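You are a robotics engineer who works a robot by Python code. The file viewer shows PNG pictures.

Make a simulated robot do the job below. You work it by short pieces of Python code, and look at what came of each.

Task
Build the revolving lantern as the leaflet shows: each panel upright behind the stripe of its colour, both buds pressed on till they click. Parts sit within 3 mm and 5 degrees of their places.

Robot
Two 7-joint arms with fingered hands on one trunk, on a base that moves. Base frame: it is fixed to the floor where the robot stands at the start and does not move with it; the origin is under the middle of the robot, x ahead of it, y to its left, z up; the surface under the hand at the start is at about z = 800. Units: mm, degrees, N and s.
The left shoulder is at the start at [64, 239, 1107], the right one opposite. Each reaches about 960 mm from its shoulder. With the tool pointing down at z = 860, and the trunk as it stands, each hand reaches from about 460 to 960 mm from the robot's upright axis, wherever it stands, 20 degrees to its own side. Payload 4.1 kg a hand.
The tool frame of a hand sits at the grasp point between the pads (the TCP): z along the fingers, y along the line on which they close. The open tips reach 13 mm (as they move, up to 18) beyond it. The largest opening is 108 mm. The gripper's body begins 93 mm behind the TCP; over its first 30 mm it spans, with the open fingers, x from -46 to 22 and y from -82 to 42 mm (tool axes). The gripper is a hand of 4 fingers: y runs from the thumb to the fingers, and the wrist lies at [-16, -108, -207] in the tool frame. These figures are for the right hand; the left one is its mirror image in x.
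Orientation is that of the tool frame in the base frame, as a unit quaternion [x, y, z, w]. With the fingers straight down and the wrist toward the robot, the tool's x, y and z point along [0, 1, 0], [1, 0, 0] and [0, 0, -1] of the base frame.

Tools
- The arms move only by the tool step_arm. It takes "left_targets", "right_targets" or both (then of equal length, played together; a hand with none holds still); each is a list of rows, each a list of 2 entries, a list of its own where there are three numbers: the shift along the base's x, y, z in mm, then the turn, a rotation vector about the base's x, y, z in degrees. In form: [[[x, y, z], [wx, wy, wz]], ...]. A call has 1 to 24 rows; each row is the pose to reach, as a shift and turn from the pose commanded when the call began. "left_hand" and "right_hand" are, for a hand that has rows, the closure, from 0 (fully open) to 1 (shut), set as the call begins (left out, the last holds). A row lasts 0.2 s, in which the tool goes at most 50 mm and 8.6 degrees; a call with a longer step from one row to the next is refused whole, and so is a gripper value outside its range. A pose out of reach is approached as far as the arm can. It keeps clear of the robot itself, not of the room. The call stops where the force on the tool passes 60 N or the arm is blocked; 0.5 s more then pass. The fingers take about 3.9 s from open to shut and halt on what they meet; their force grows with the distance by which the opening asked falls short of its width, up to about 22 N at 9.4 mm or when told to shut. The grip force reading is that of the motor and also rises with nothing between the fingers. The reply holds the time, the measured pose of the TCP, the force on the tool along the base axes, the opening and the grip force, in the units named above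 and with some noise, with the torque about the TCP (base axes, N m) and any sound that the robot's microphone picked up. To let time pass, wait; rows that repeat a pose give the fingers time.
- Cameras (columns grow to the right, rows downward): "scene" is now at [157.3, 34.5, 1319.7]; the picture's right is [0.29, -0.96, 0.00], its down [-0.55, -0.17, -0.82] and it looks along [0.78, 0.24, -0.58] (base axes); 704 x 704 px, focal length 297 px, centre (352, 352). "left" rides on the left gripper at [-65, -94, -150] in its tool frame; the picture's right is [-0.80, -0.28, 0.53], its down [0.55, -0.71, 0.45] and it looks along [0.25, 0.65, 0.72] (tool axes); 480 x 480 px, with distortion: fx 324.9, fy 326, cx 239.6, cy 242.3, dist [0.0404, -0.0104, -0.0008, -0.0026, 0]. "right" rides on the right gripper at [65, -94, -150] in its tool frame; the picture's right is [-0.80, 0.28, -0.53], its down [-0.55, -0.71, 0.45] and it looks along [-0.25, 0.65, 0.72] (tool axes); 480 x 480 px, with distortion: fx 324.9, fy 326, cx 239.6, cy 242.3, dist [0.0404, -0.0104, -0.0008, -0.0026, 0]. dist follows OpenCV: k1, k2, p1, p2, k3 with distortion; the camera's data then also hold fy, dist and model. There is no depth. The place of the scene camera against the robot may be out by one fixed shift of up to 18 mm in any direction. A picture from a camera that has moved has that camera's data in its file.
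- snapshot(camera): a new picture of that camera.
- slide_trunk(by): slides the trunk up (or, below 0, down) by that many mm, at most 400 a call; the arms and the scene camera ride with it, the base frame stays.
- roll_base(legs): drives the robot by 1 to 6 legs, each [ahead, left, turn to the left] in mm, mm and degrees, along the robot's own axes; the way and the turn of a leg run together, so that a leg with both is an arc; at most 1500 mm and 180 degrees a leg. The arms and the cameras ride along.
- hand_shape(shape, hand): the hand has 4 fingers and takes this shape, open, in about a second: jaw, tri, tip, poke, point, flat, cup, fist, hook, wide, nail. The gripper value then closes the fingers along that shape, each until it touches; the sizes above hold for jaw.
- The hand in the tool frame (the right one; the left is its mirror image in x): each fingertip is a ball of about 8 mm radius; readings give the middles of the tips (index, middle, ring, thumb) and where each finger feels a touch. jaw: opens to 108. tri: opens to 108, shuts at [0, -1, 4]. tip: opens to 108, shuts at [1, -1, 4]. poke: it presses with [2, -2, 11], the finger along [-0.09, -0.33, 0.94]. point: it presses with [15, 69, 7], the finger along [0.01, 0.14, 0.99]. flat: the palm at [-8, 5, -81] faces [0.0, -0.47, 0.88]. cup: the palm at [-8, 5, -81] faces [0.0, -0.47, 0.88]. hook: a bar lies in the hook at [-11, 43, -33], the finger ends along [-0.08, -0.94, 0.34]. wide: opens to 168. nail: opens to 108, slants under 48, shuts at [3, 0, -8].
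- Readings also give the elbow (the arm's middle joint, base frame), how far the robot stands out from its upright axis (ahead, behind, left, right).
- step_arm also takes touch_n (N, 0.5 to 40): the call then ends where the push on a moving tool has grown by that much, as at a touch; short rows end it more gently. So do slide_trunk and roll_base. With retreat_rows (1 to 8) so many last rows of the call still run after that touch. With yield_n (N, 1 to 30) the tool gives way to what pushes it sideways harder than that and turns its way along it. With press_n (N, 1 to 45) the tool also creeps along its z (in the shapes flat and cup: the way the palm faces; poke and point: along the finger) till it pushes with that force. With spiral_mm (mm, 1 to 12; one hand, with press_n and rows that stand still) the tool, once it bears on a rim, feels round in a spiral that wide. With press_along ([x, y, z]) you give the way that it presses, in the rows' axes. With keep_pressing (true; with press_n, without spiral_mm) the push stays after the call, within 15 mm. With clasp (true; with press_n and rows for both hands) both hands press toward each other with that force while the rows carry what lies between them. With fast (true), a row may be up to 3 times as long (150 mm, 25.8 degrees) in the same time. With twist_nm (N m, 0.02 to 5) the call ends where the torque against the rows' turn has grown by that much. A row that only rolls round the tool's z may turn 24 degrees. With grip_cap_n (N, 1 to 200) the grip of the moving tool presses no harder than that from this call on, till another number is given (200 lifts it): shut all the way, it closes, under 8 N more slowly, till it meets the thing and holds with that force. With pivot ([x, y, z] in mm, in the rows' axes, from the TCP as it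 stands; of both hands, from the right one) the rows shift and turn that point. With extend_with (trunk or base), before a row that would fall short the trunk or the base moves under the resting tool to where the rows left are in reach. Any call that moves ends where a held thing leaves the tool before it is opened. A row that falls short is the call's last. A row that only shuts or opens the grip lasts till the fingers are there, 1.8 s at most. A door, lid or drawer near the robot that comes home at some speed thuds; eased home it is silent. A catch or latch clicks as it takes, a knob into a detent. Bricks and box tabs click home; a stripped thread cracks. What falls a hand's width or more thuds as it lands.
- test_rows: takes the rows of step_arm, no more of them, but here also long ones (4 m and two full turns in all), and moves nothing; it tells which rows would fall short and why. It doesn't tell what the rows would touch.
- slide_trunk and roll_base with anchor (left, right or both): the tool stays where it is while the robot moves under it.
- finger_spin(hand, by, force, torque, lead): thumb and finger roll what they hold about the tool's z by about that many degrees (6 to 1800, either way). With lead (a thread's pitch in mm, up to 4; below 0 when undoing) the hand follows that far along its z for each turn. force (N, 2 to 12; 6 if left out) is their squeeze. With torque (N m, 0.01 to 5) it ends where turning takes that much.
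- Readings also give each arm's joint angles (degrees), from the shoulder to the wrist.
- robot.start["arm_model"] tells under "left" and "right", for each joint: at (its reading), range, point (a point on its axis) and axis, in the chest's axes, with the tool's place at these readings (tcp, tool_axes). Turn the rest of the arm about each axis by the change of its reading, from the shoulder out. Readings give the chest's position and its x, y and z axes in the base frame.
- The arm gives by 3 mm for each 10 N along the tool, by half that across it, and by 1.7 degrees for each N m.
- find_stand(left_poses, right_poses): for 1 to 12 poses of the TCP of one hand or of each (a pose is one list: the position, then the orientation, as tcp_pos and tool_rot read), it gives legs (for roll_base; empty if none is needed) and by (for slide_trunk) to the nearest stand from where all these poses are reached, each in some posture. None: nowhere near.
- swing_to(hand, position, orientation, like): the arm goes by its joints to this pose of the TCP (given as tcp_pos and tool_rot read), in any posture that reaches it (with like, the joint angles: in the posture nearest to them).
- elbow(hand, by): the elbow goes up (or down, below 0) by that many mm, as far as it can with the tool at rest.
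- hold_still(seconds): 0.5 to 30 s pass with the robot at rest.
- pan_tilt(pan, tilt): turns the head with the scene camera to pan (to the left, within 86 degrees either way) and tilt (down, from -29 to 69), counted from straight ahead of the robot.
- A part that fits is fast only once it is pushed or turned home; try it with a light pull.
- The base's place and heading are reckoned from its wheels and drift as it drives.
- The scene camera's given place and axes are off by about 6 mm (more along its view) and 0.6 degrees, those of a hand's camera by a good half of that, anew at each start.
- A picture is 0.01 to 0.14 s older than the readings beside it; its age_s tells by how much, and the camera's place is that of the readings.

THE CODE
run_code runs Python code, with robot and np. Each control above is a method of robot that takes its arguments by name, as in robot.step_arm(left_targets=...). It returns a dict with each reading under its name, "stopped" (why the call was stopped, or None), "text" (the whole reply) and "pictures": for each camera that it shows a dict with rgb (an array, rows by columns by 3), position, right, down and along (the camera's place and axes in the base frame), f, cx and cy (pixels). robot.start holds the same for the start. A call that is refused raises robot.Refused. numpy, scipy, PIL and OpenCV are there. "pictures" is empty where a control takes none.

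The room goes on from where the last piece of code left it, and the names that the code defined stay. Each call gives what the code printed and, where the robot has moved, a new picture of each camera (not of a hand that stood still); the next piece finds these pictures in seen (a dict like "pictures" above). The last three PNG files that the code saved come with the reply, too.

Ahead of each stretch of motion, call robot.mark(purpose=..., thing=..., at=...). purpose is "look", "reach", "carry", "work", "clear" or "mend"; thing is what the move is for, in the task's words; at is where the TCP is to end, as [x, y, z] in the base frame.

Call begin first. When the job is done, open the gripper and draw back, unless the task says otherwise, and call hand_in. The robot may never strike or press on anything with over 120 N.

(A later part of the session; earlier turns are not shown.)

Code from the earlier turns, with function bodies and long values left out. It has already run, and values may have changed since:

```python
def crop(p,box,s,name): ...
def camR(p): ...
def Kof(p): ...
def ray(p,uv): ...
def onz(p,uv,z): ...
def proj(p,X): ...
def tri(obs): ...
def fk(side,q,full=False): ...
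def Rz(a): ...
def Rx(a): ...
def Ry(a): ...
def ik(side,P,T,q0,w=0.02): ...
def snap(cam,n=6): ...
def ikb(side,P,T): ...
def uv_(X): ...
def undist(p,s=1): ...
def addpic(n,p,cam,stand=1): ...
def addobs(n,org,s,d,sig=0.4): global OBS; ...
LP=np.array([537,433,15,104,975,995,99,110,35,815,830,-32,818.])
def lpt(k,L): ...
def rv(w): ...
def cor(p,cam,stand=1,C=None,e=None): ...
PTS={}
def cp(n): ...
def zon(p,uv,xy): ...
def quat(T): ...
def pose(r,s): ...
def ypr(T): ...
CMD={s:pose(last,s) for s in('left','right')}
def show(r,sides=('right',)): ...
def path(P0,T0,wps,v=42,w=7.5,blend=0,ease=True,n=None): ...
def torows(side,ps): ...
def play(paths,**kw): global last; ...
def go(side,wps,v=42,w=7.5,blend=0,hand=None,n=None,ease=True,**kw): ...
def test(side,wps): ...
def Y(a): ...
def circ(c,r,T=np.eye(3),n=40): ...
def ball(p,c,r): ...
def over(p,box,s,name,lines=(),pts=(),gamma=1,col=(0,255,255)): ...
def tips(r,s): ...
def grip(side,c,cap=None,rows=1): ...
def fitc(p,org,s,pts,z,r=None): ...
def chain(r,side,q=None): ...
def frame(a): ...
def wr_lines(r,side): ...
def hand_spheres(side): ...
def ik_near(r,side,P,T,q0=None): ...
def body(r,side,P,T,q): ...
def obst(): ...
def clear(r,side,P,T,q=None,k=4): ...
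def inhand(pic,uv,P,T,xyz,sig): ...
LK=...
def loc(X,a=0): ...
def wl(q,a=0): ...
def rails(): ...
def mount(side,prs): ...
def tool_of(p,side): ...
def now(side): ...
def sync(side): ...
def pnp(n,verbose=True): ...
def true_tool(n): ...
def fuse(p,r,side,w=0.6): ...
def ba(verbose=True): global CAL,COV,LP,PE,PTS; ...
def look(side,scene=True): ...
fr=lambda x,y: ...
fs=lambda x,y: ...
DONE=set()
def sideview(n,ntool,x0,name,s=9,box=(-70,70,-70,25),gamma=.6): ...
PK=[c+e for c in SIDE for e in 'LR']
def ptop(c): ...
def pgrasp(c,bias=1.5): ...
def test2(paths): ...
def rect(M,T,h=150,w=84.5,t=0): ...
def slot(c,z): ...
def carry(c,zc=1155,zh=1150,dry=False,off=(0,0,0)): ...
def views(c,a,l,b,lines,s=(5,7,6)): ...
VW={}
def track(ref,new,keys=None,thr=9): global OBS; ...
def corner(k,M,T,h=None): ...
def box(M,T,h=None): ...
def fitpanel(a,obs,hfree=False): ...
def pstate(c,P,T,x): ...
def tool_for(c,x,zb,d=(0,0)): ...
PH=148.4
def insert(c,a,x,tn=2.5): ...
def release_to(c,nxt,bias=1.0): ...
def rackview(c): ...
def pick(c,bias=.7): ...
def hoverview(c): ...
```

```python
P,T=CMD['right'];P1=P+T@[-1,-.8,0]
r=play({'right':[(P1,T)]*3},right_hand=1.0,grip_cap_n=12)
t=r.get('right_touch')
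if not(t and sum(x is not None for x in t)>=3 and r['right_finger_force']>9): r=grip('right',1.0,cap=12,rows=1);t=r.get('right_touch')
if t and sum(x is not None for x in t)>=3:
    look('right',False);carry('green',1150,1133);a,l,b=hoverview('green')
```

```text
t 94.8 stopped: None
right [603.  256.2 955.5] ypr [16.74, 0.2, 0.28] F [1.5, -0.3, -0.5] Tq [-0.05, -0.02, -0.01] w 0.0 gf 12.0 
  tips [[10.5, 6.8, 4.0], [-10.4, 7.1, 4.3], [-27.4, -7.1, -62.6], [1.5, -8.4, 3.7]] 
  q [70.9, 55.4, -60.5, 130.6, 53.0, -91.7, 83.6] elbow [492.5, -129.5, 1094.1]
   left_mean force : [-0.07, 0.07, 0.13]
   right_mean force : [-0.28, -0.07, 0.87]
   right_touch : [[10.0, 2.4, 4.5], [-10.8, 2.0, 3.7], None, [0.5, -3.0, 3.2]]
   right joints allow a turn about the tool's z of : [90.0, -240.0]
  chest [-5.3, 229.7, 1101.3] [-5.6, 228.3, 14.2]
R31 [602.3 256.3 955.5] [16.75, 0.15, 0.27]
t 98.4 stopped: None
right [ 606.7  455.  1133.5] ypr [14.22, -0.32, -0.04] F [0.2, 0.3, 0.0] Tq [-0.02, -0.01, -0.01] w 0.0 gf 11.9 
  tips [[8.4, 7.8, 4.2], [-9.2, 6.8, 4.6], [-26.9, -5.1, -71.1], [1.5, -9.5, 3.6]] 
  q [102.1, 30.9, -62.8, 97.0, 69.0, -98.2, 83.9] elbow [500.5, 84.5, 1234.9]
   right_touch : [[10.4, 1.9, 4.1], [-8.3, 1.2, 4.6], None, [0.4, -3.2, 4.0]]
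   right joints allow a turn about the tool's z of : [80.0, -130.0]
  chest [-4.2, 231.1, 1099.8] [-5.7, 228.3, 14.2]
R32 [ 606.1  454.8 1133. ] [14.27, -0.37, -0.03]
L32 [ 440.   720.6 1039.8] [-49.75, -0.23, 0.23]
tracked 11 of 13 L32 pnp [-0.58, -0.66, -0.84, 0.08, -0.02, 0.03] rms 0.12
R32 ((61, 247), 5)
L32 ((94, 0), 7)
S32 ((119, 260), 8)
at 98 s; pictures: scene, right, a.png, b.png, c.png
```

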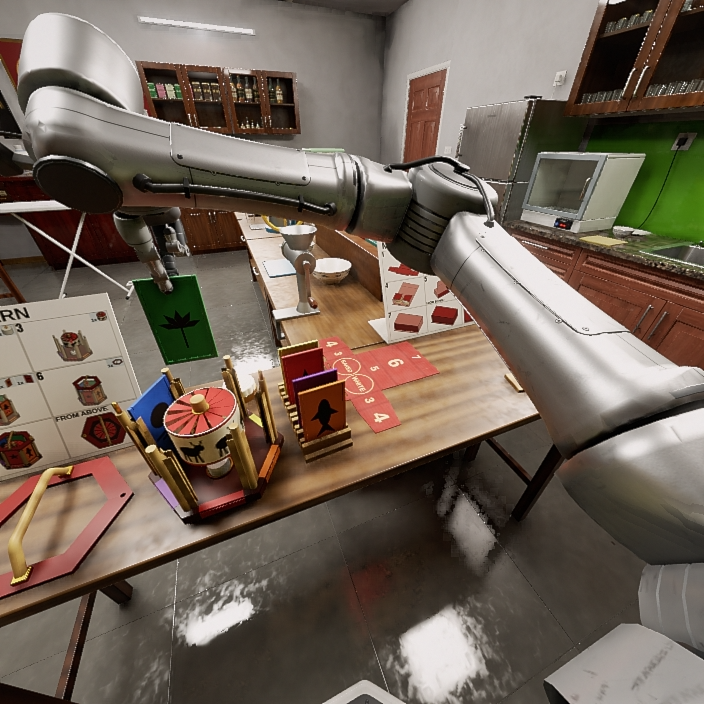

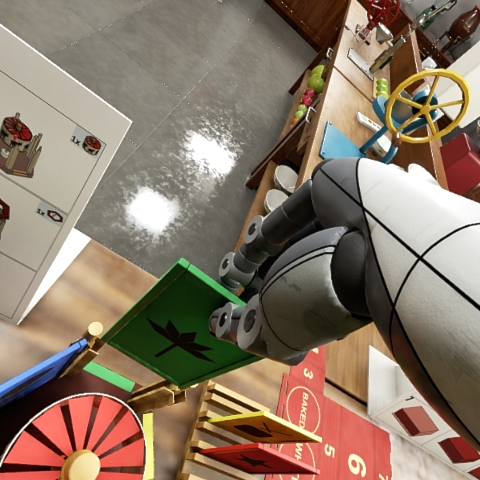

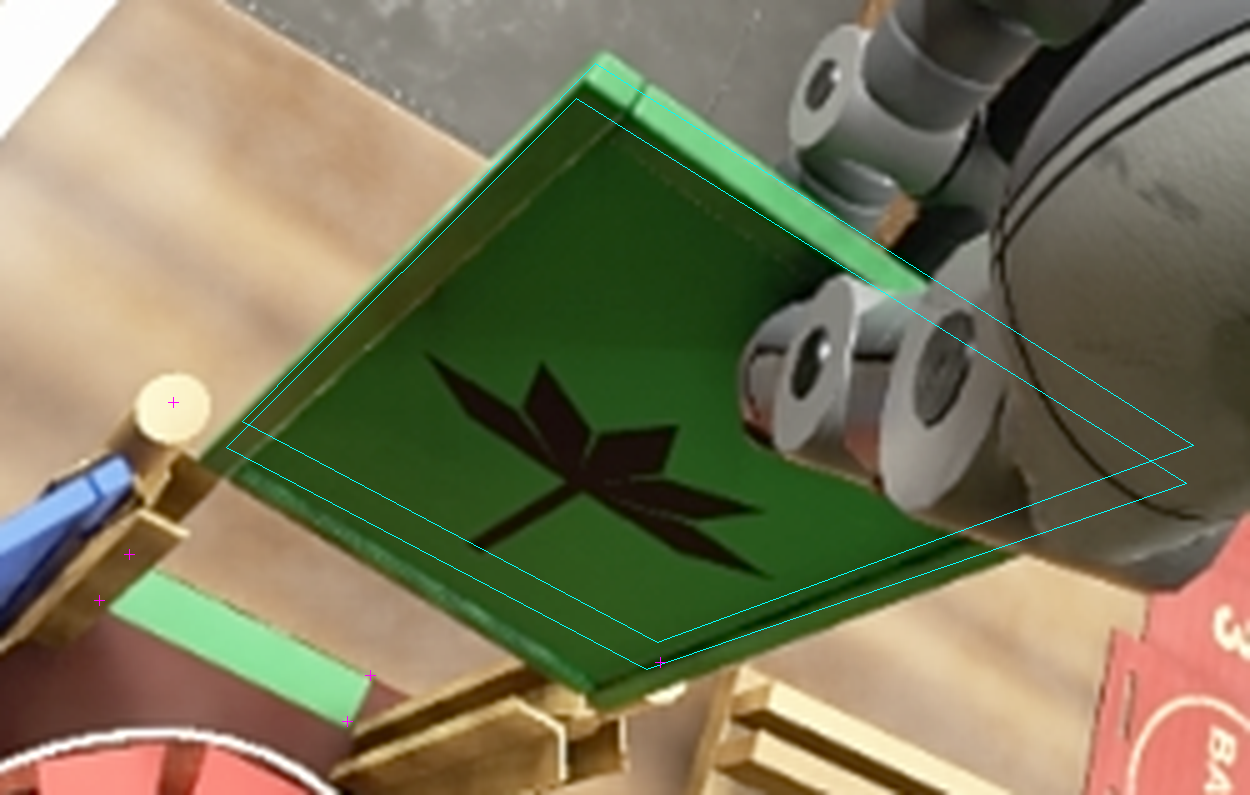

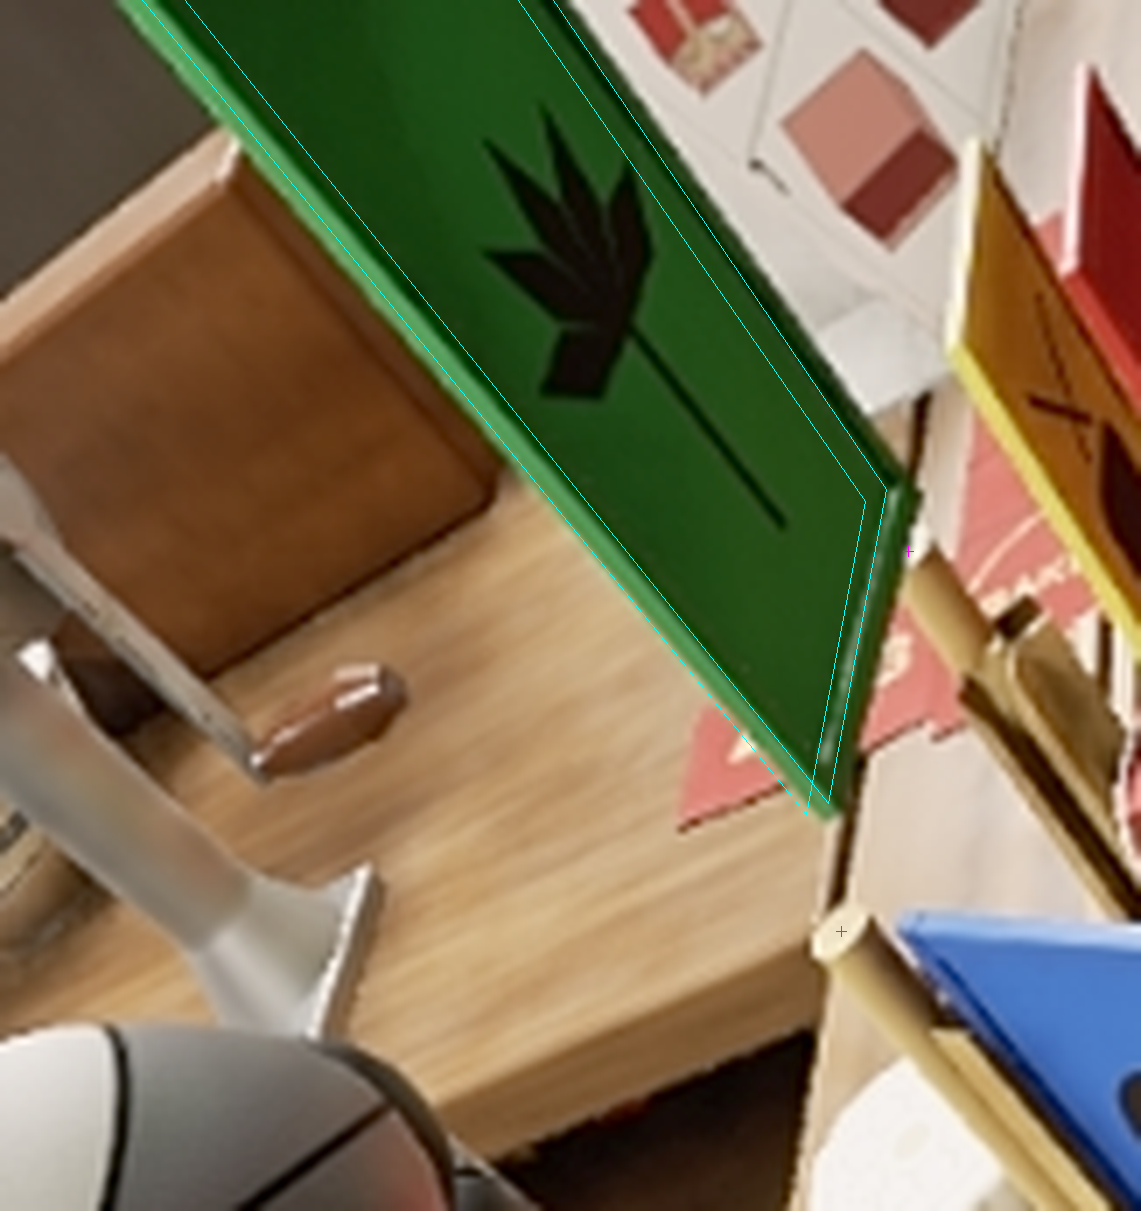

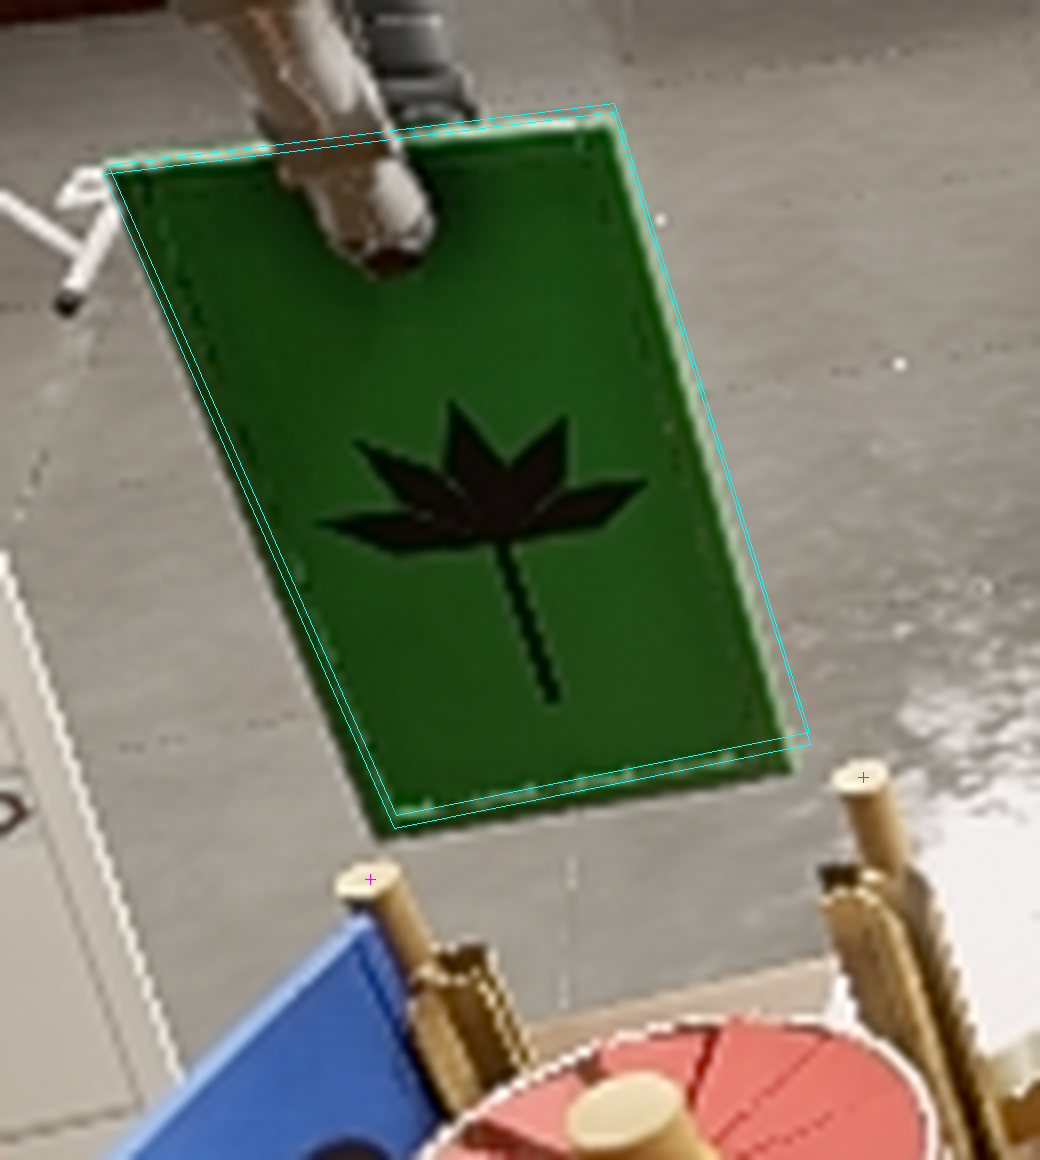

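```python
addobs('R32',*VW['R32'],{'P30':(173,409),'green_o-':(373,680),'green_i-':(348,727)});addobs('R32',(0,0),1,{'lfTR':(132.3,121.5),'lfBR':(20,324)},.7);pnp('R32')
addobs('S32',*VW['S32'],{'P30':(367,880),'P330':(861,777)});pnp('S32')
X=fitpanel('R32',{'R32':{'+-b':(199,462),'--b':(602,712),'++t':(606,50),'+-t':(585,83)},'L32':{'--b':(924,490),'+-b':(841,806),'++b':(824,819)},'S32':{'+-b':(378,843),'--b':(796,771),'--t':(611,124)}})
P,T=true_tool('R32');pstate('green',P,T,X)
views('green','R32','L32','S32',box(P+T@X[:3],T@rv(X[3:6]),X[6]))
```

```text
R32 pnp [1.23, -0.14, 0.76, 0.12, 0.15, 0.2] rms 0.61
S32 pnp [0.07, -0.15, -0.05, -0.01, 0.0, -0.04] rms 0.04
R32 +-b [-0.5  0.1]; R32 --b [1.3 0.4]; R32 ++t [-0.1  0.2]; R32 +-t [ 0.1 -0.1]; L32 --b [ 0.  -0.1]; L32 +-b [0.1 0.6]; L32 ++b [-0.6  0.2]; S32 +-b [-0.8 -0.2]; S32 --b [-0.3  0.3]; S32 --t [ 0.1 -0.1]; 
in hand [-0.22, -0.31, -6.52, 2.65, 1.07, 3.37, 148.44]
top [  -1.1   -0.2 1140. ] bottom [  2.1  -6.4 991.7] rot [2.4, 1.19, 3.03]
R32 ((61, 245), 5)
L32 ((92, 0), 7)
S32 ((119, 262), 8)
at 98 s; pictures: a.png, b.png, c.png
```

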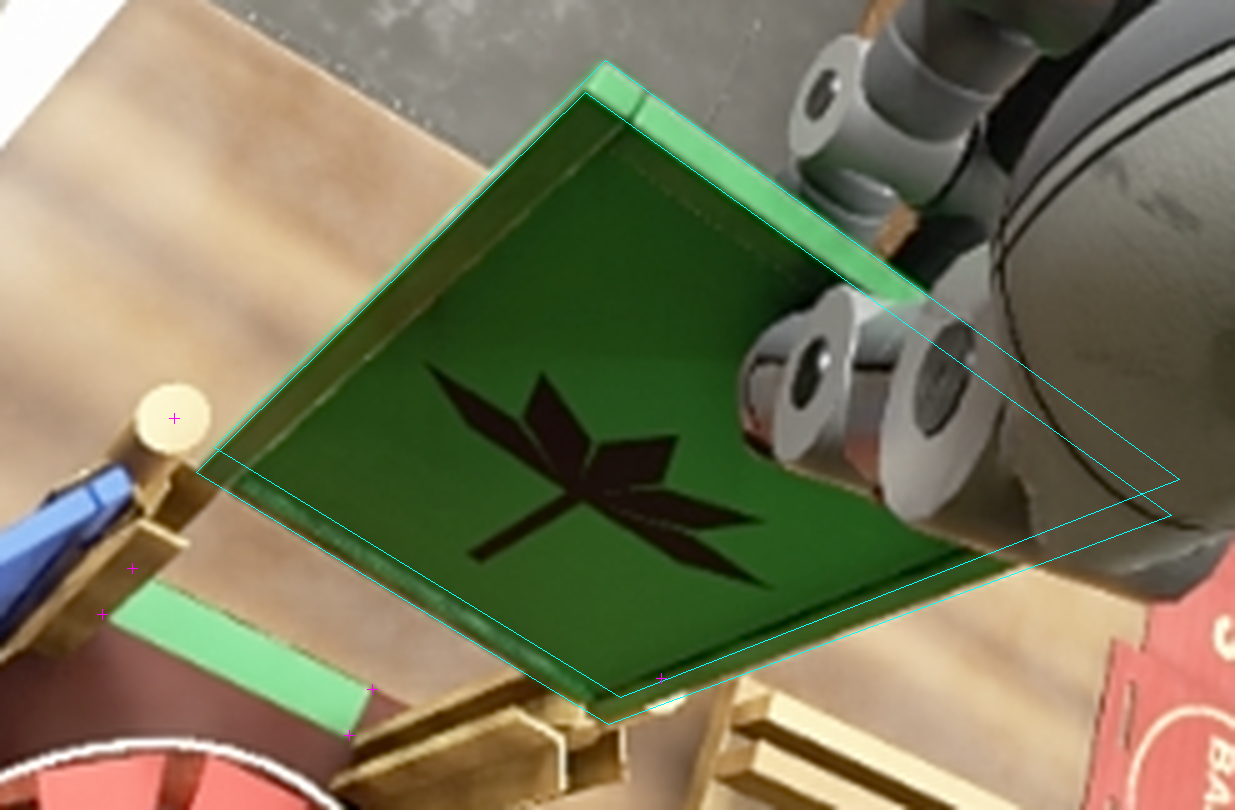

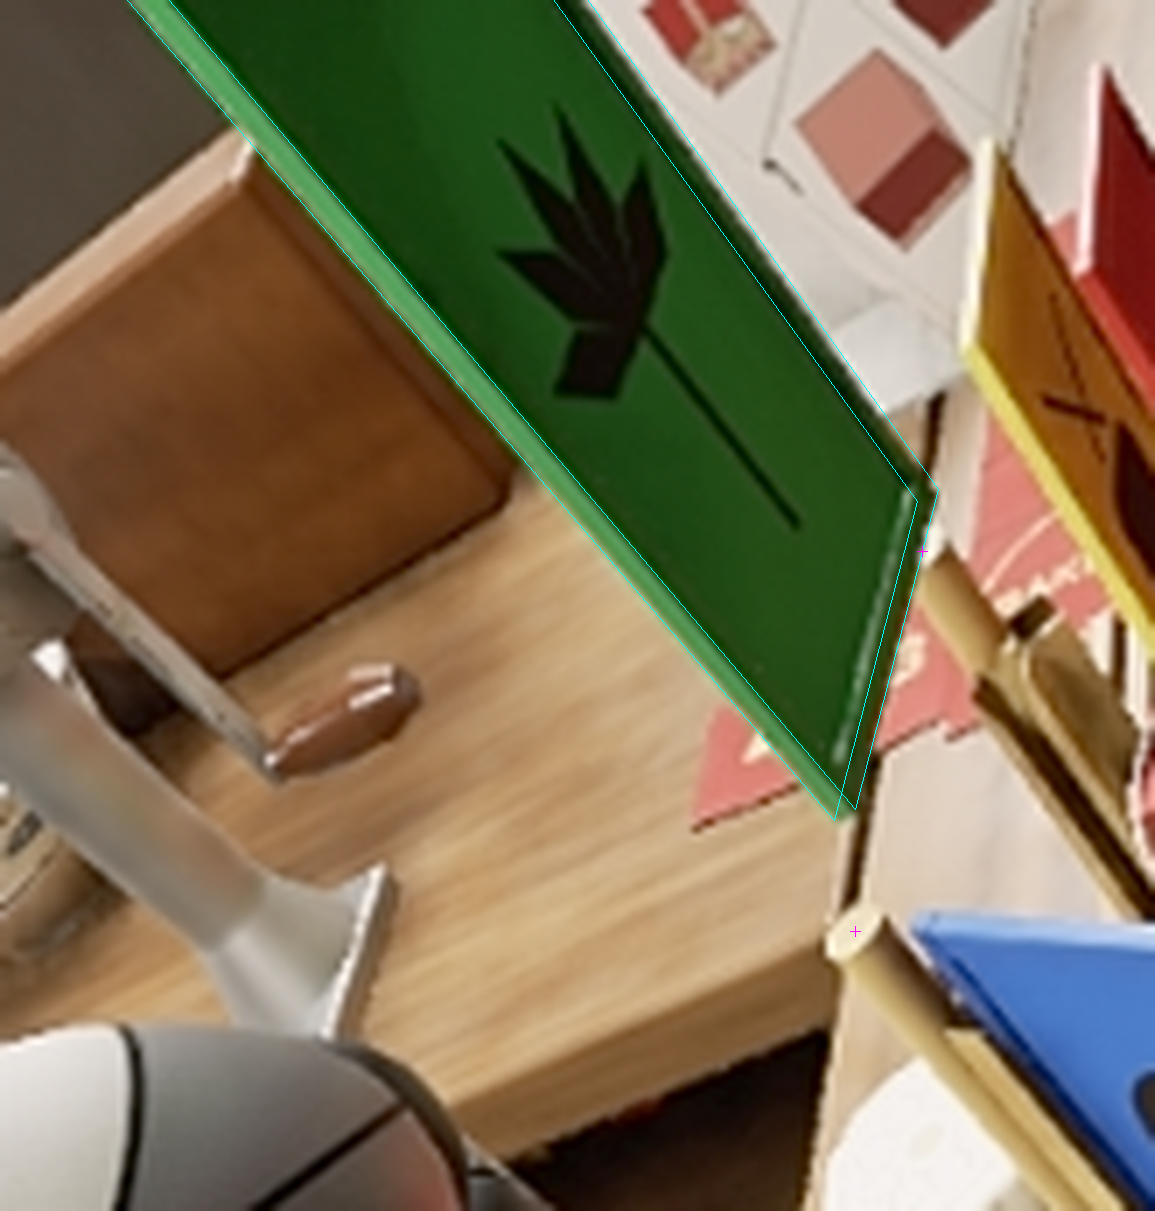

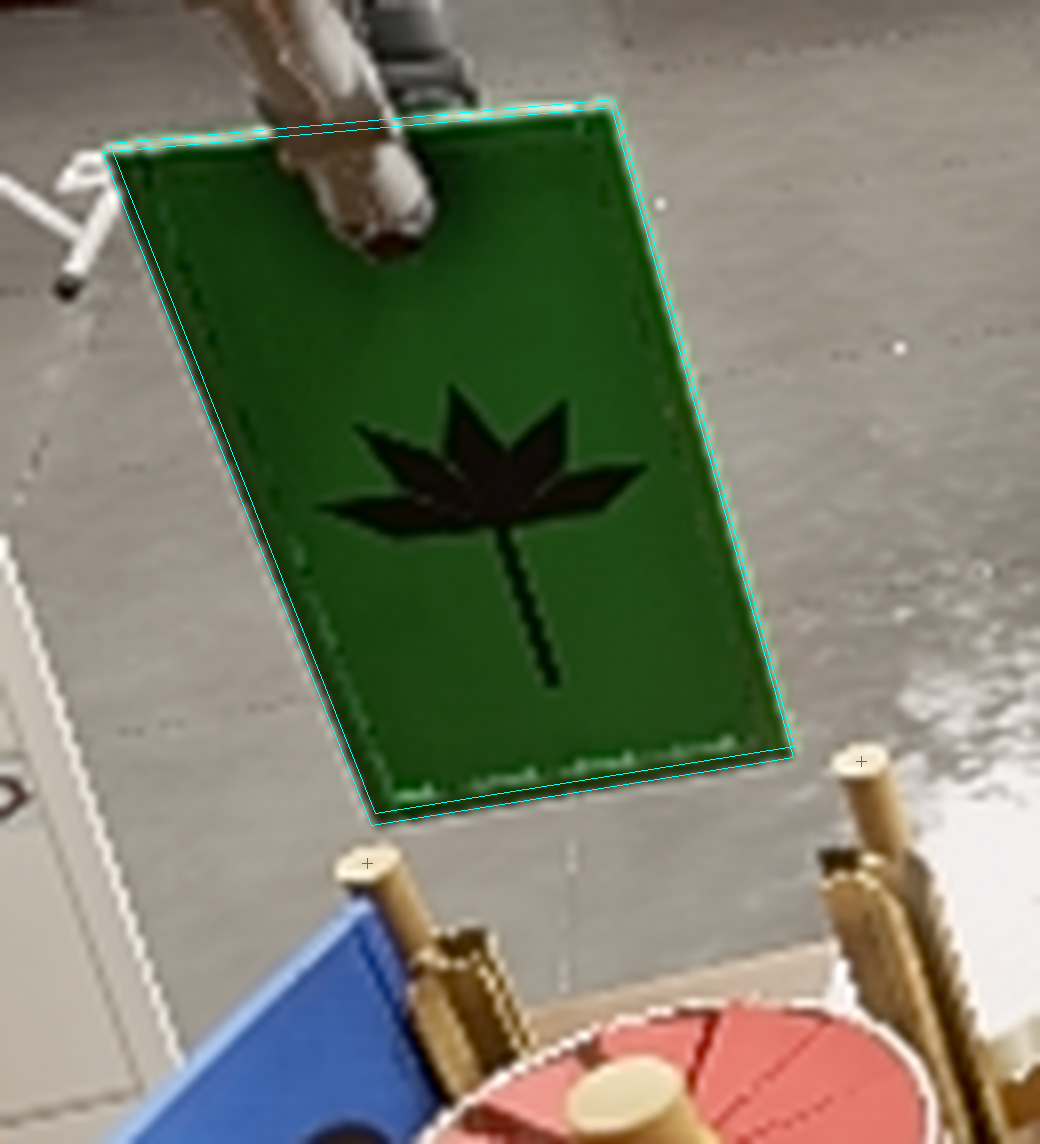

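```python
PW=83.8
def seatview(c):
    a,l,b=look(('right','left'),True);track('L25',l);views(c,a,l,b,box(*slot(c,824.8+PH)));return a,l,b
insert('green','R32',X);a,l,b=seatview('green')
```

```text
t 99.5 stopped: None
right [ 607.1  457.  1101.8] ypr [17.28, -2.49, -1.44] F [-0.1, -0.3, 0.1] Tq [0.03, 0.0, 0.02] w 0.0 gf 11.7 
  tips [[10.3, 7.9, 3.6], [-9.3, 6.6, 3.4], [-26.9, -5.1, -71.1], [1.5, -9.5, 3.6]] 
  q [99.2, 31.2, -64.9, 101.0, 64.5, -96.0, 83.7] elbow [503.2, 75.7, 1217.1]
   right_touch : [[10.0, 2.6, 4.1], [-8.6, 1.1, 4.0], None, [0.9, -3.3, 4.3]]
   right joints allow a turn about the tool's z of : [90.0, -140.0]
  chest [-4.2, 230.9, 1099.8] [-5.7, 228.3, 14.2]
top [   0.6   -0.1 1108.3] bottom [ -0.2  -0.4 959.9] rot [0.11, -0.3, 0.27]
t 106.3 stopped: stopped in row 14 (right hand): the force on the tool changed by as much as was asked; the commanded pose now lies on the row's line, as far along as the tool got
right [608.  456.  968.4] ypr [17.27, -2.51, -1.28] F [0.2, -0.8, 0.3] Tq [0.02, -0.04, 0.01] w 0.0 gf 11.8 
  tips [[10.3, 7.9, 3.6], [-9.3, 6.6, 3.4], [-26.9, -5.1, -71.1], [1.5, -9.5, 3.6]] 
  q [88.8, 29.7, -73.8, 106.0, 52.5, -90.2, 90.5] elbow [519.3, 68.4, 1136.5]
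   right_touch : [[10.4, 3.6, 3.8], [-9.5, 1.4, 4.1], None, [2.0, -3.1, 4.4]]
   right joints allow a turn about the tool's z of : [110.0, -160.0]
   stopped in row 14 (right hand) : the force on the tool changed by as much as was asked; the commanded pose now lies on the row's line, as far along as the tool got
  chest [-4.2, 230.9, 1100.3] [-5.7, 228.3, 14.2]
top [ -0.6   0.5 974.9] bottom [ -0.9   0.3 826.5] rot [0.1, -0.14, 0.26]
R33 [607.8 456.1 967.7] [17.32, -2.48, -1.31]
L33 [ 439.9  720.9 1039.4] [-49.81, -0.19, 0.22]
tracked 10 of 13 L33 pnp [-0.97, -1.5, -0.28, 0.11, -0.06, 0.17] rms 0.17
R33 ((87, 246), 5)
L33 ((205, 70), 9)
S33 ((157, 348), 10)
at 106 s; pictures: scene, right, a.png, b.png, c.png
```

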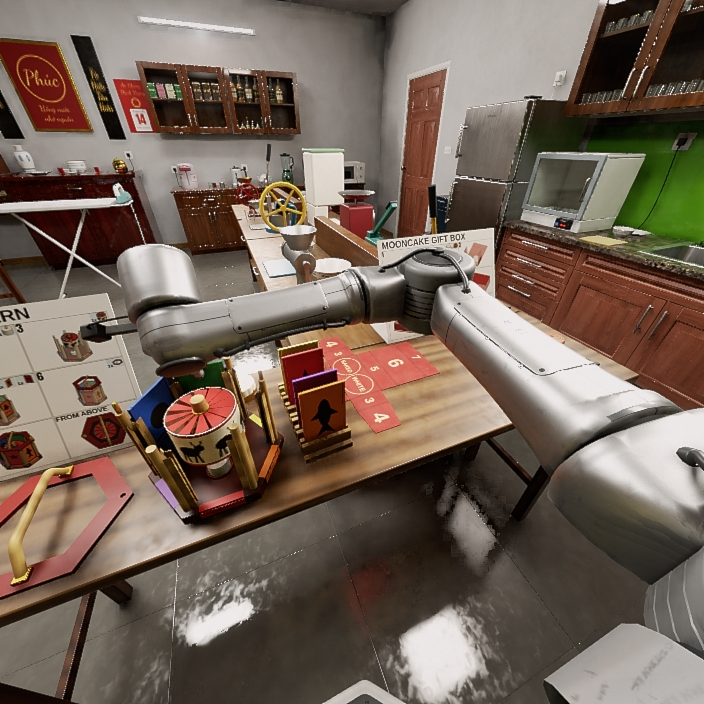

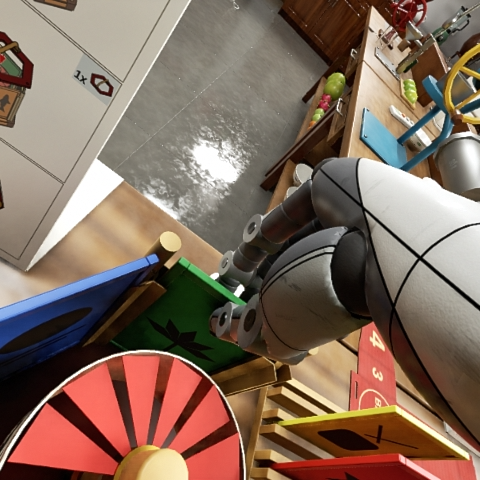

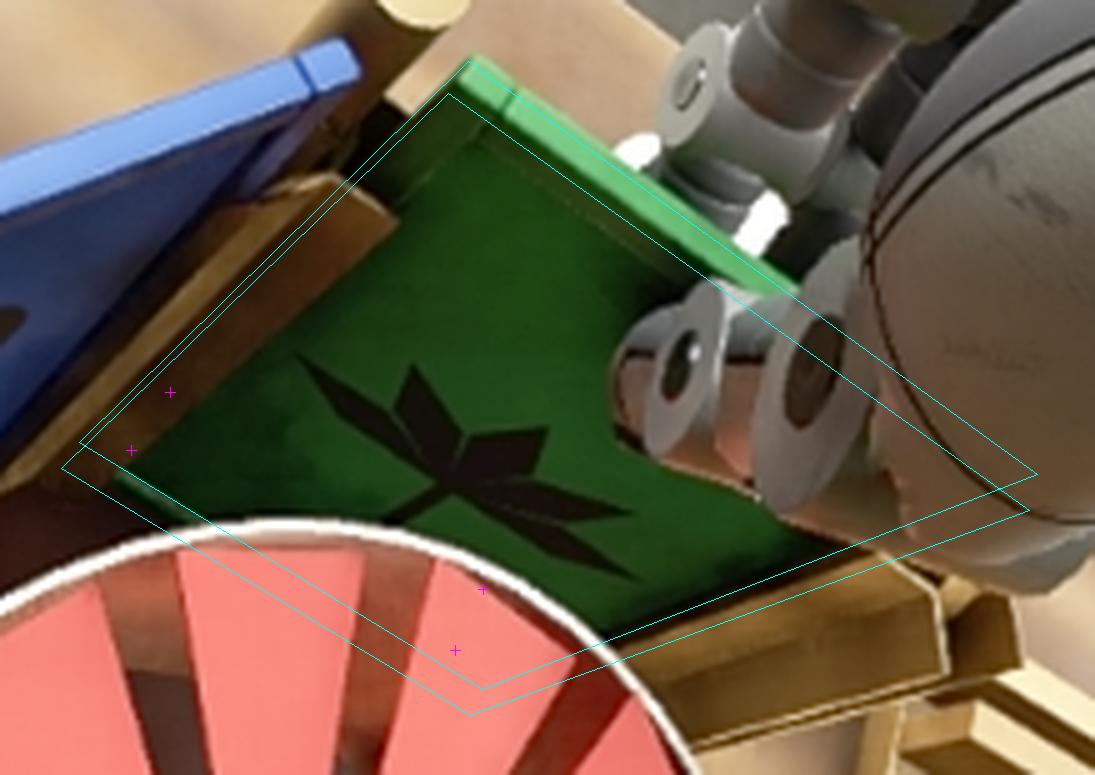

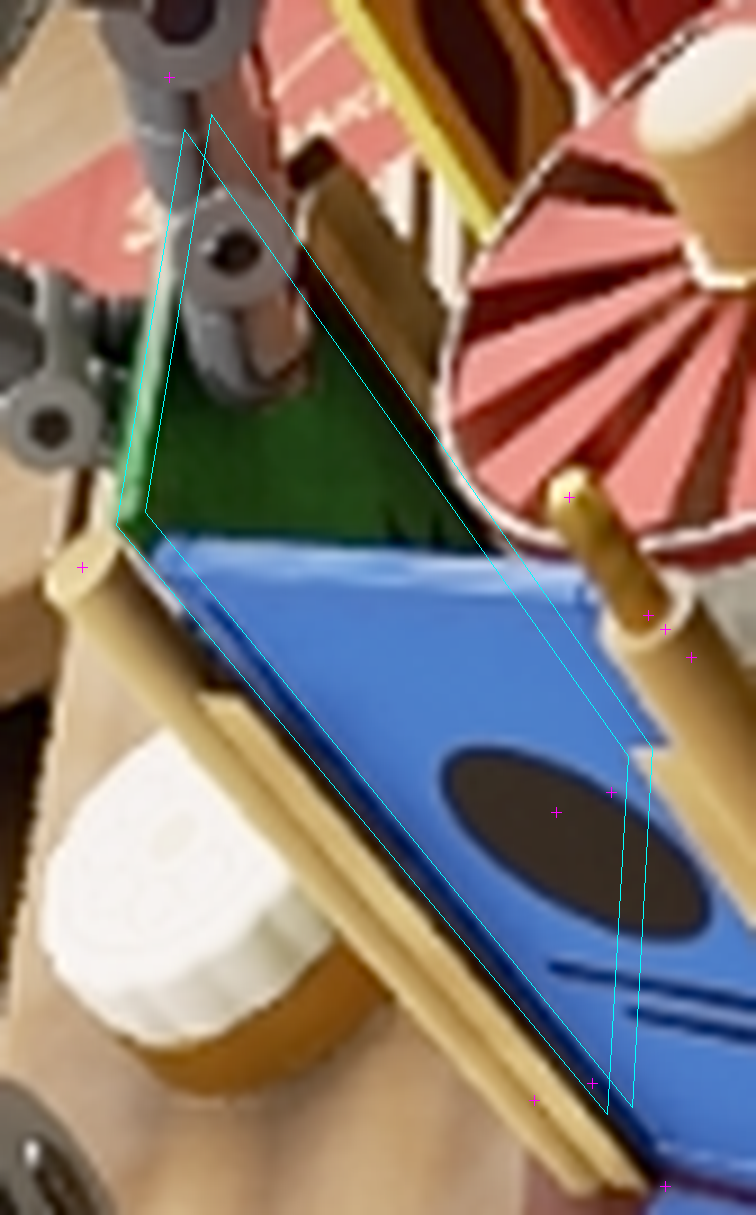

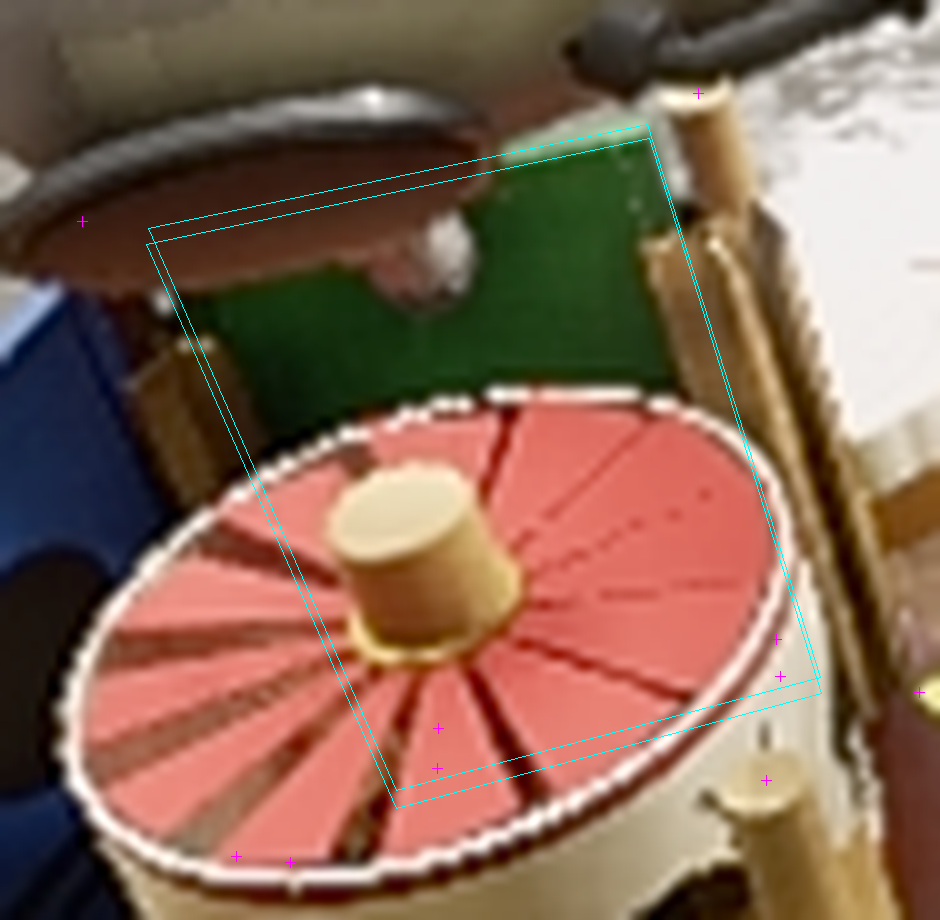

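```python
release_to('green','yellow',2.3);a,l,b=rackview('yellow')
```

```text
t 107.8 stopped: None
right [607.7 456.5 968. ] ypr [17.28, -2.49, -1.44] F [0.1, -0.1, -0.6] Tq [-0.01, 0.0, -0.02] w 13.1 gf 0.0 
  tips [[10.0, 13.5, 4.1], [-8.9, 15.0, 4.6], [-26.4, -7.2, -60.7], [0.1, -16.0, 3.9]] 
  q [88.7, 29.6, -73.8, 106.0, 52.5, -90.2, 90.6] elbow [522.2, 69.0, 1139.2]
   left_mean force : [-0.05, -0.03, -0.01]
   right_mean force : [0.02, -0.07, 0.33]
   right joints allow a turn about the tool's z of : [110.0, -160.0]
  chest [-4.1, 230.9, 1100.3] [-5.7, 228.3, 14.2]
t 110.5 stopped: None
right [671.  277.  984.9] ypr [16.83, -0.14, -0.18] F [-0.1, 0.2, -0.7] Tq [0.0, -0.04, 0.02] w 13.2 gf 0.0 
  tips [[10.0, 13.5, 4.1], [-8.9, 15.0, 4.6], [-26.8, -6.9, -59.6], [0.1, -16.0, 3.9]] 
  q [79.5, 54.1, -66.4, 116.6, 57.2, -83.4, 77.3] elbow [502.1, -104.9, 1139.7]
   right joints allow a turn about the tool's z of : [140.0, -220.0]
  chest [-4.8, 229.4, 1106.2] [-5.7, 228.3, 14.2]
R34 [670.3 277.2 984.4] [16.87, -0.2, -0.16]
L34 [ 439.5  720.5 1039.6] [-49.81, -0.22, 0.3]
tracked 9 of 13 L34 pnp [0.55, -0.63, -0.27, -0.03, 0.12, 0.07] rms 0.11
at 110 s; pictures: scene, right, a.png, b.png
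```

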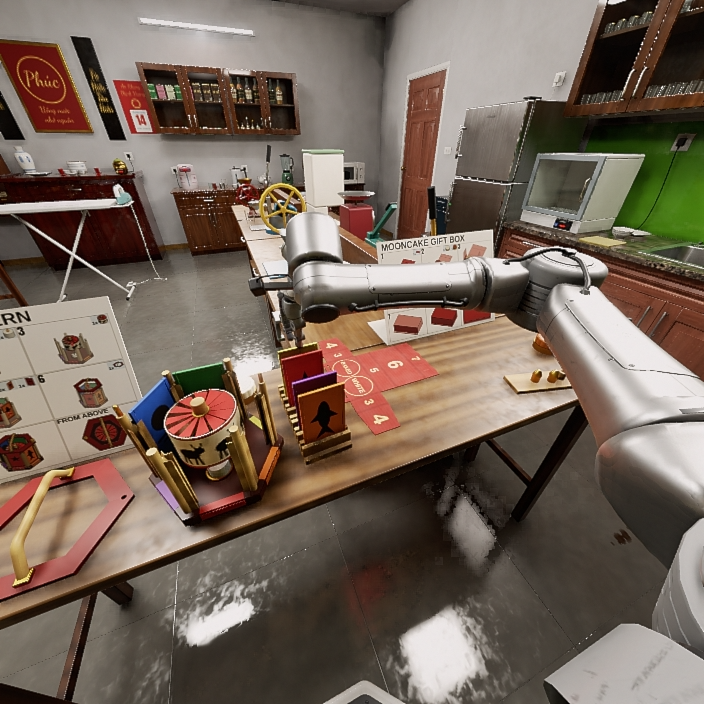

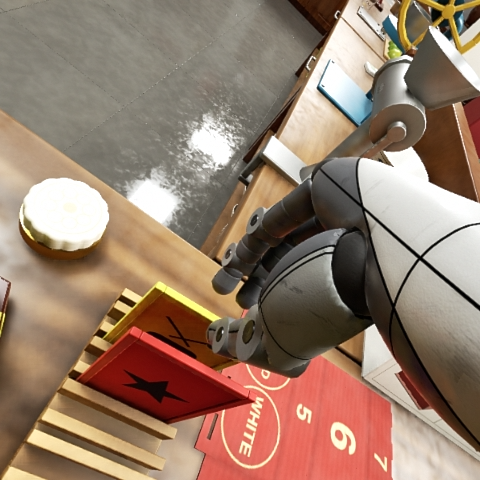

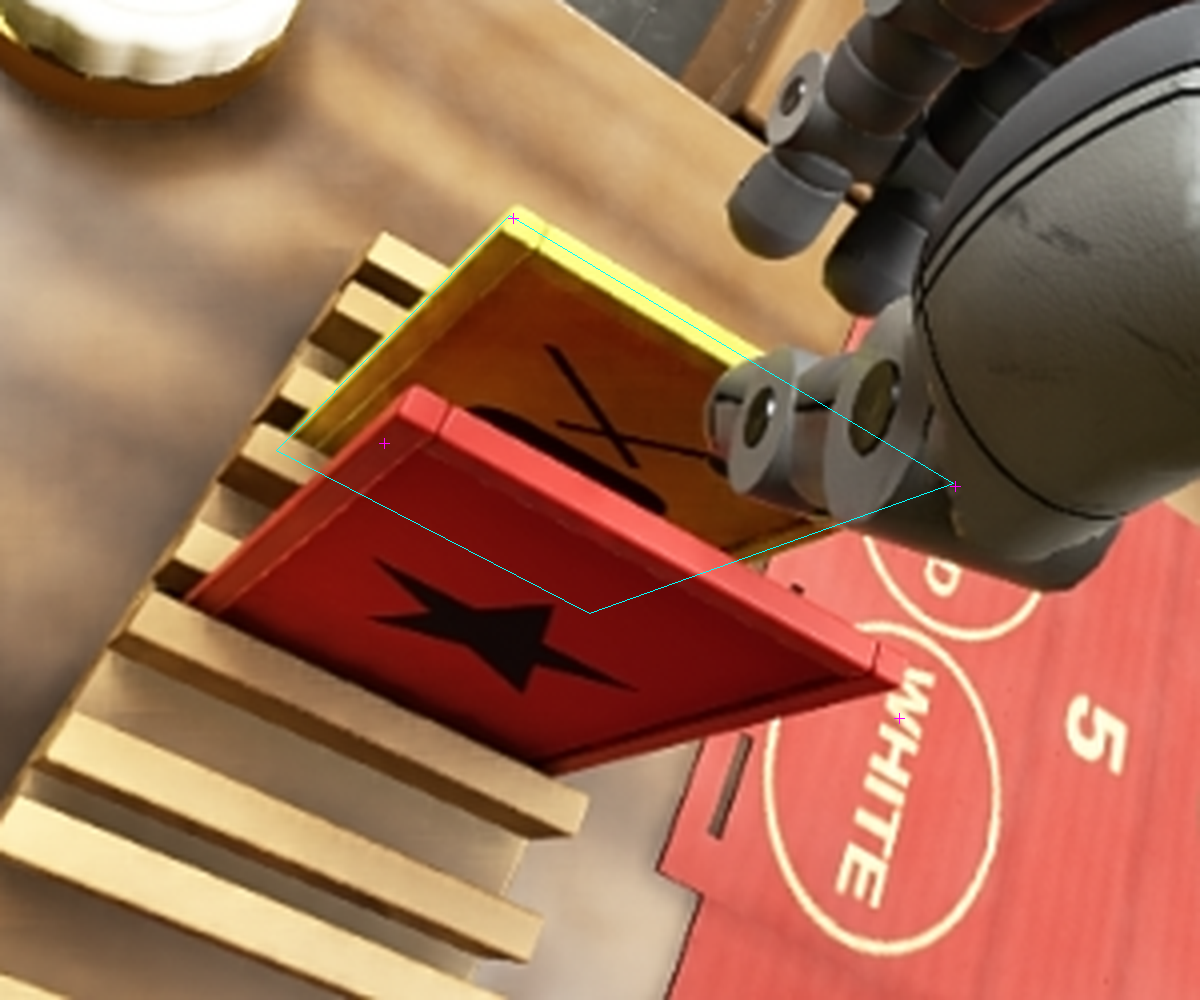

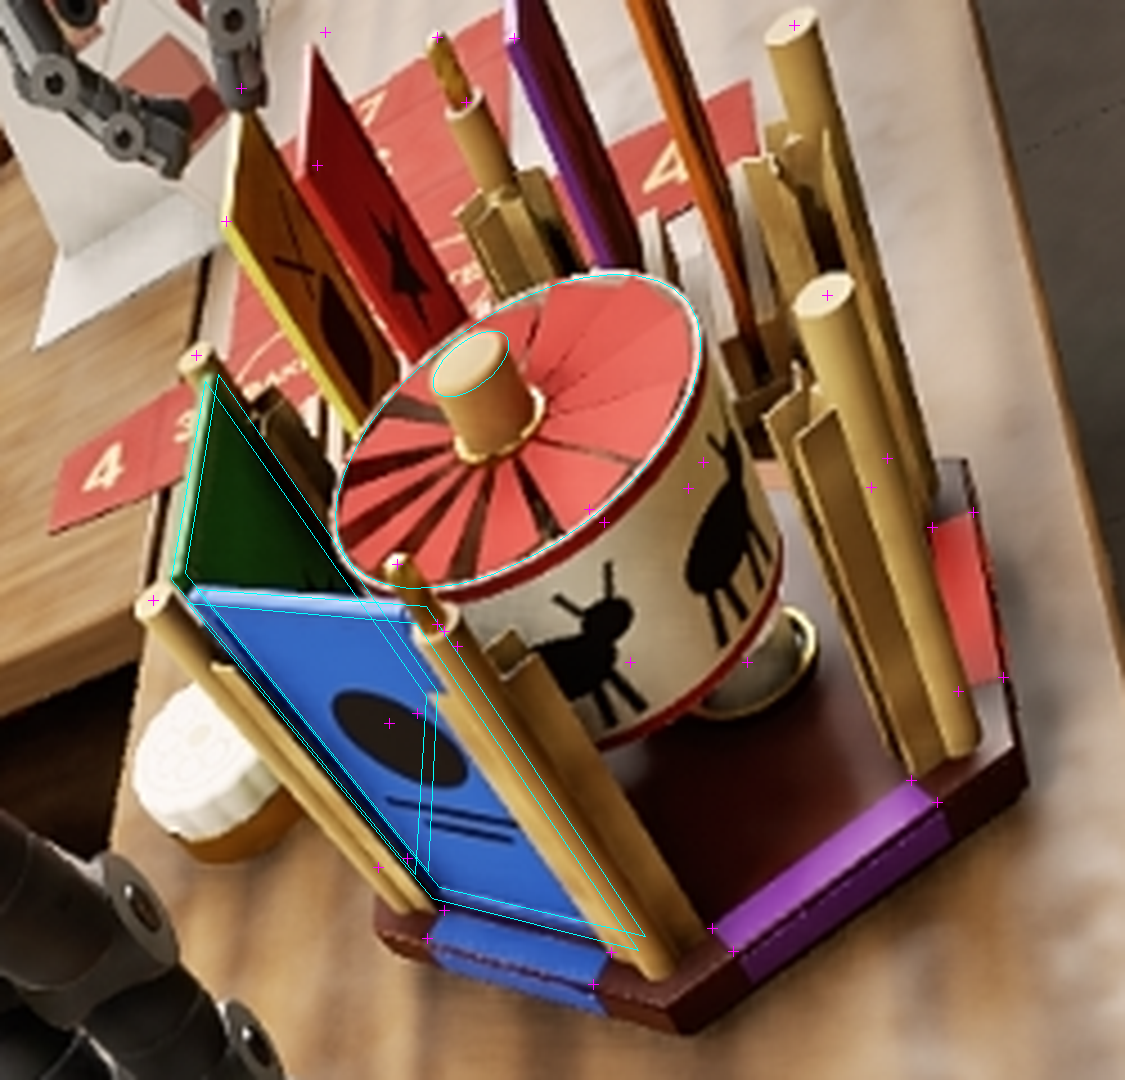

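```python
c=cp('R34');RL=onz(c,(30+405/4,230+399/4),962);RR=onz(c,(30+905/4,230+672/4),962);print(RL,RR,(RL+RR)/2-ptop('red')[0])
def pick(c,bias,back,z=955.5):
    g,T=pgrasp(c,bias);g[2]=z;r=play({'right':path(*CMD['right'],[(g+[0,0,17],T),(g,T)],v=11)})
    if r['stopped'] or np.linalg.norm(r['right_contact_force'])>3: print('!! contact');return False
    g2=g+T@[0,back,0];g2[2]=954.5
    r=play({'right':[(g2,T)]*3},right_hand=1.0,grip_cap_n=12);t=r.get('right_touch')
    ok=t is not None and sum(x is not None for x in t)>=3 and r['right_finger_force']>8;print('held',ok);look('right',False);return ok
if pick('yellow',2.7,-1.8): carry('yellow',1156,1150,dry=True)
```

```text
[628.2 308.7 962. ] [653.  228.3 962. ] [ 5.7  2.5 -0. ]
t 111.7 stopped: None
right [672.6 277.6 955.5] ypr [16.99, 0.23, 0.12] F [0.2, 0.1, -0.3] Tq [0.0, 0.02, 0.05] w 13.2 gf 0.1 
  tips [[10.0, 13.5, 4.1], [-8.9, 15.0, 4.6], [-26.8, -6.9, -59.6], [0.1, -16.0, 3.9]] 
  q [76.8, 53.2, -67.5, 116.2, 54.4, -81.9, 77.7] elbow [501.5, -101.8, 1121.1]
   right joints allow a turn about the tool's z of : [140.0, -220.0]
  chest [-4.4, 229.6, 1105.9] [-5.7, 228.3, 14.2]
t 112.7 stopped: None
right [671.3 277.5 954.6] ypr [16.99, 0.23, 0.12] F [-0.3, 0.3, -0.3] Tq [0.03, 0.03, 0.02] w 0.0 gf 12.3 
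  tips [[8.7, 8.1, 3.8], [-8.4, 7.6, 4.2], [-26.6, -7.8, -61.3], [0.7, -9.8, 3.6]] 
  q [76.7, 53.3, -67.5, 116.5, 54.3, -82.0, 77.9] elbow [498.5, -106.3, 1120.7]
   left_mean force : [0.29, -0.1, -0.1]
   right_mean force : [-0.1, 0.04, 0.11]
   right_touch : [[8.7, 2.3, 3.6], [-9.0, 2.6, 3.2], None, [0.9, -4.0, 4.4]]
   right joints allow a turn about the tool's z of : [110.0, -220.0]
  chest [-4.3, 229.6, 1105.9] [-5.7, 228.3, 14.2]
held True
R35 [671.  277.3 954.7] [16.95, 0.25, 0.07]
every row is in reach
every row is in reach
right fingertips at the last pose, as now bent (base frame): [[595.0, 375.0, 960.0], [582.0, 362.0, 960.0], [559.0, 360.0, 1025.0], [578.0, 381.0, 960.0]]
[[ 671.   277.3  962.7   17. ]
 [ 671.   277.3  976.7   17. ]
 [ 671.   277.3  998.7   17. ]
 [ 671.   277.3 1017.6   17. ]
 [ 671.   277.3 1052.    17. ]
 [ 671.   277.3 1086.4   17. ]
 [ 671.   277.3 1120.8   17. ]
 [ 668.5  280.1 1146.2   15.5]
 [ 659.7  289.9 1149.     8.8]
 [ 650.4  300.2 1149.9    2.2]
 [ 641.1  310.6 1150.7   -4.5]
 [ 631.8  321.  1151.6  -11.2]
 [ 622.5  331.3 1152.4  -17.9]
 [ 613.2  341.7 1153.3  -24.6]
 [ 603.9  352.1 1154.1  -31.3]
 [ 594.5  362.4 1155.   -38. ]
 [ 585.8  372.2 1153.8  -44.7]
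 [ 583.6  374.6 1150.   -45.9]]
at 113 s; pictures: scene, right
```

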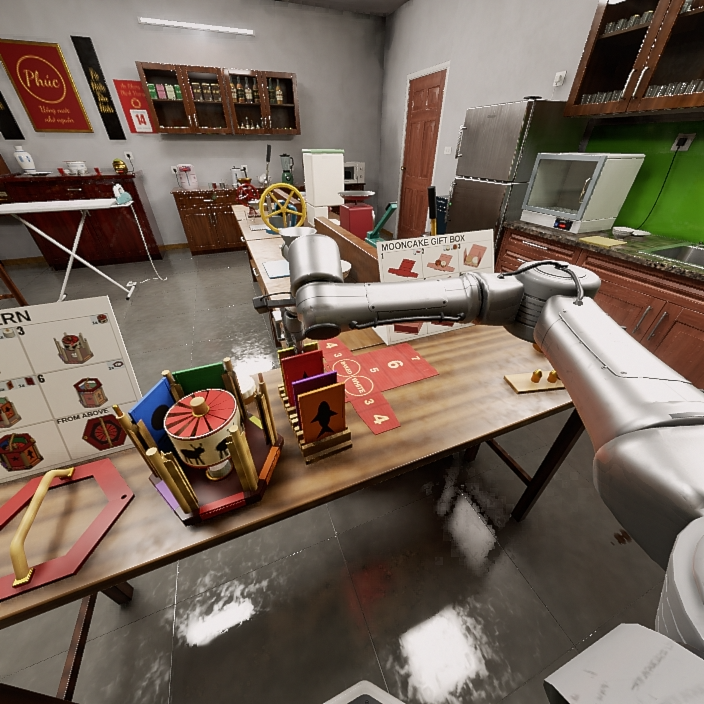

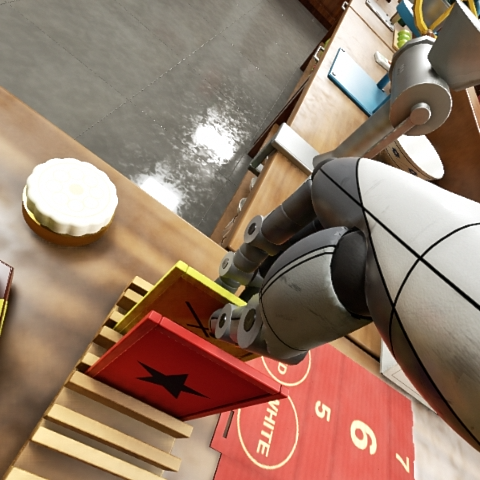

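```python
carry('yellow',1156,1148);a,l,b=hoverview('yellow')
```

```text
t 116.8 stopped: None
right [ 584.7  375.3 1147.3] ypr [-45.95, -0.06, -0.15] F [-0.3, -0.1, 0.0] Tq [0.05, -0.02, 0.01] w 0.0 gf 11.8 
  tips [[10.6, 8.0, 3.9], [-8.6, 6.6, 5.2], [-26.8, -4.6, -70.6], [0.9, -8.5, 2.7]] 
  q [127.7, 32.3, -93.4, 92.9, 105.4, -105.6, 137.3] elbow [424.6, 103.8, 1381.4]
   right_touch : [[10.7, 3.2, 4.4], [-8.9, 2.0, 3.8], None, [1.6, -2.9, 2.4]]
   right joints allow a turn about the tool's z of : [50.0, -210.0]
  chest [-4.7, 231.3, 1105.1] [-5.7, 228.3, 14.2]
R36 [ 584.5  374.9 1146.9] [-45.94, -0.04, -0.14]
L36 [ 440.1  720.5 1039.5] [-49.82, -0.18, 0.23]
tracked 10 of 13 L36 pnp [0.07, -0.85, -0.26, 0.05, 0.04, 0.07] rms 0.12
R36 ((60, 248), 4)
L36 ((112, 0), 6)
S36 ((186, 256), 7)
at 117 s; pictures: scene, right, a.png, b.png, c.png
```

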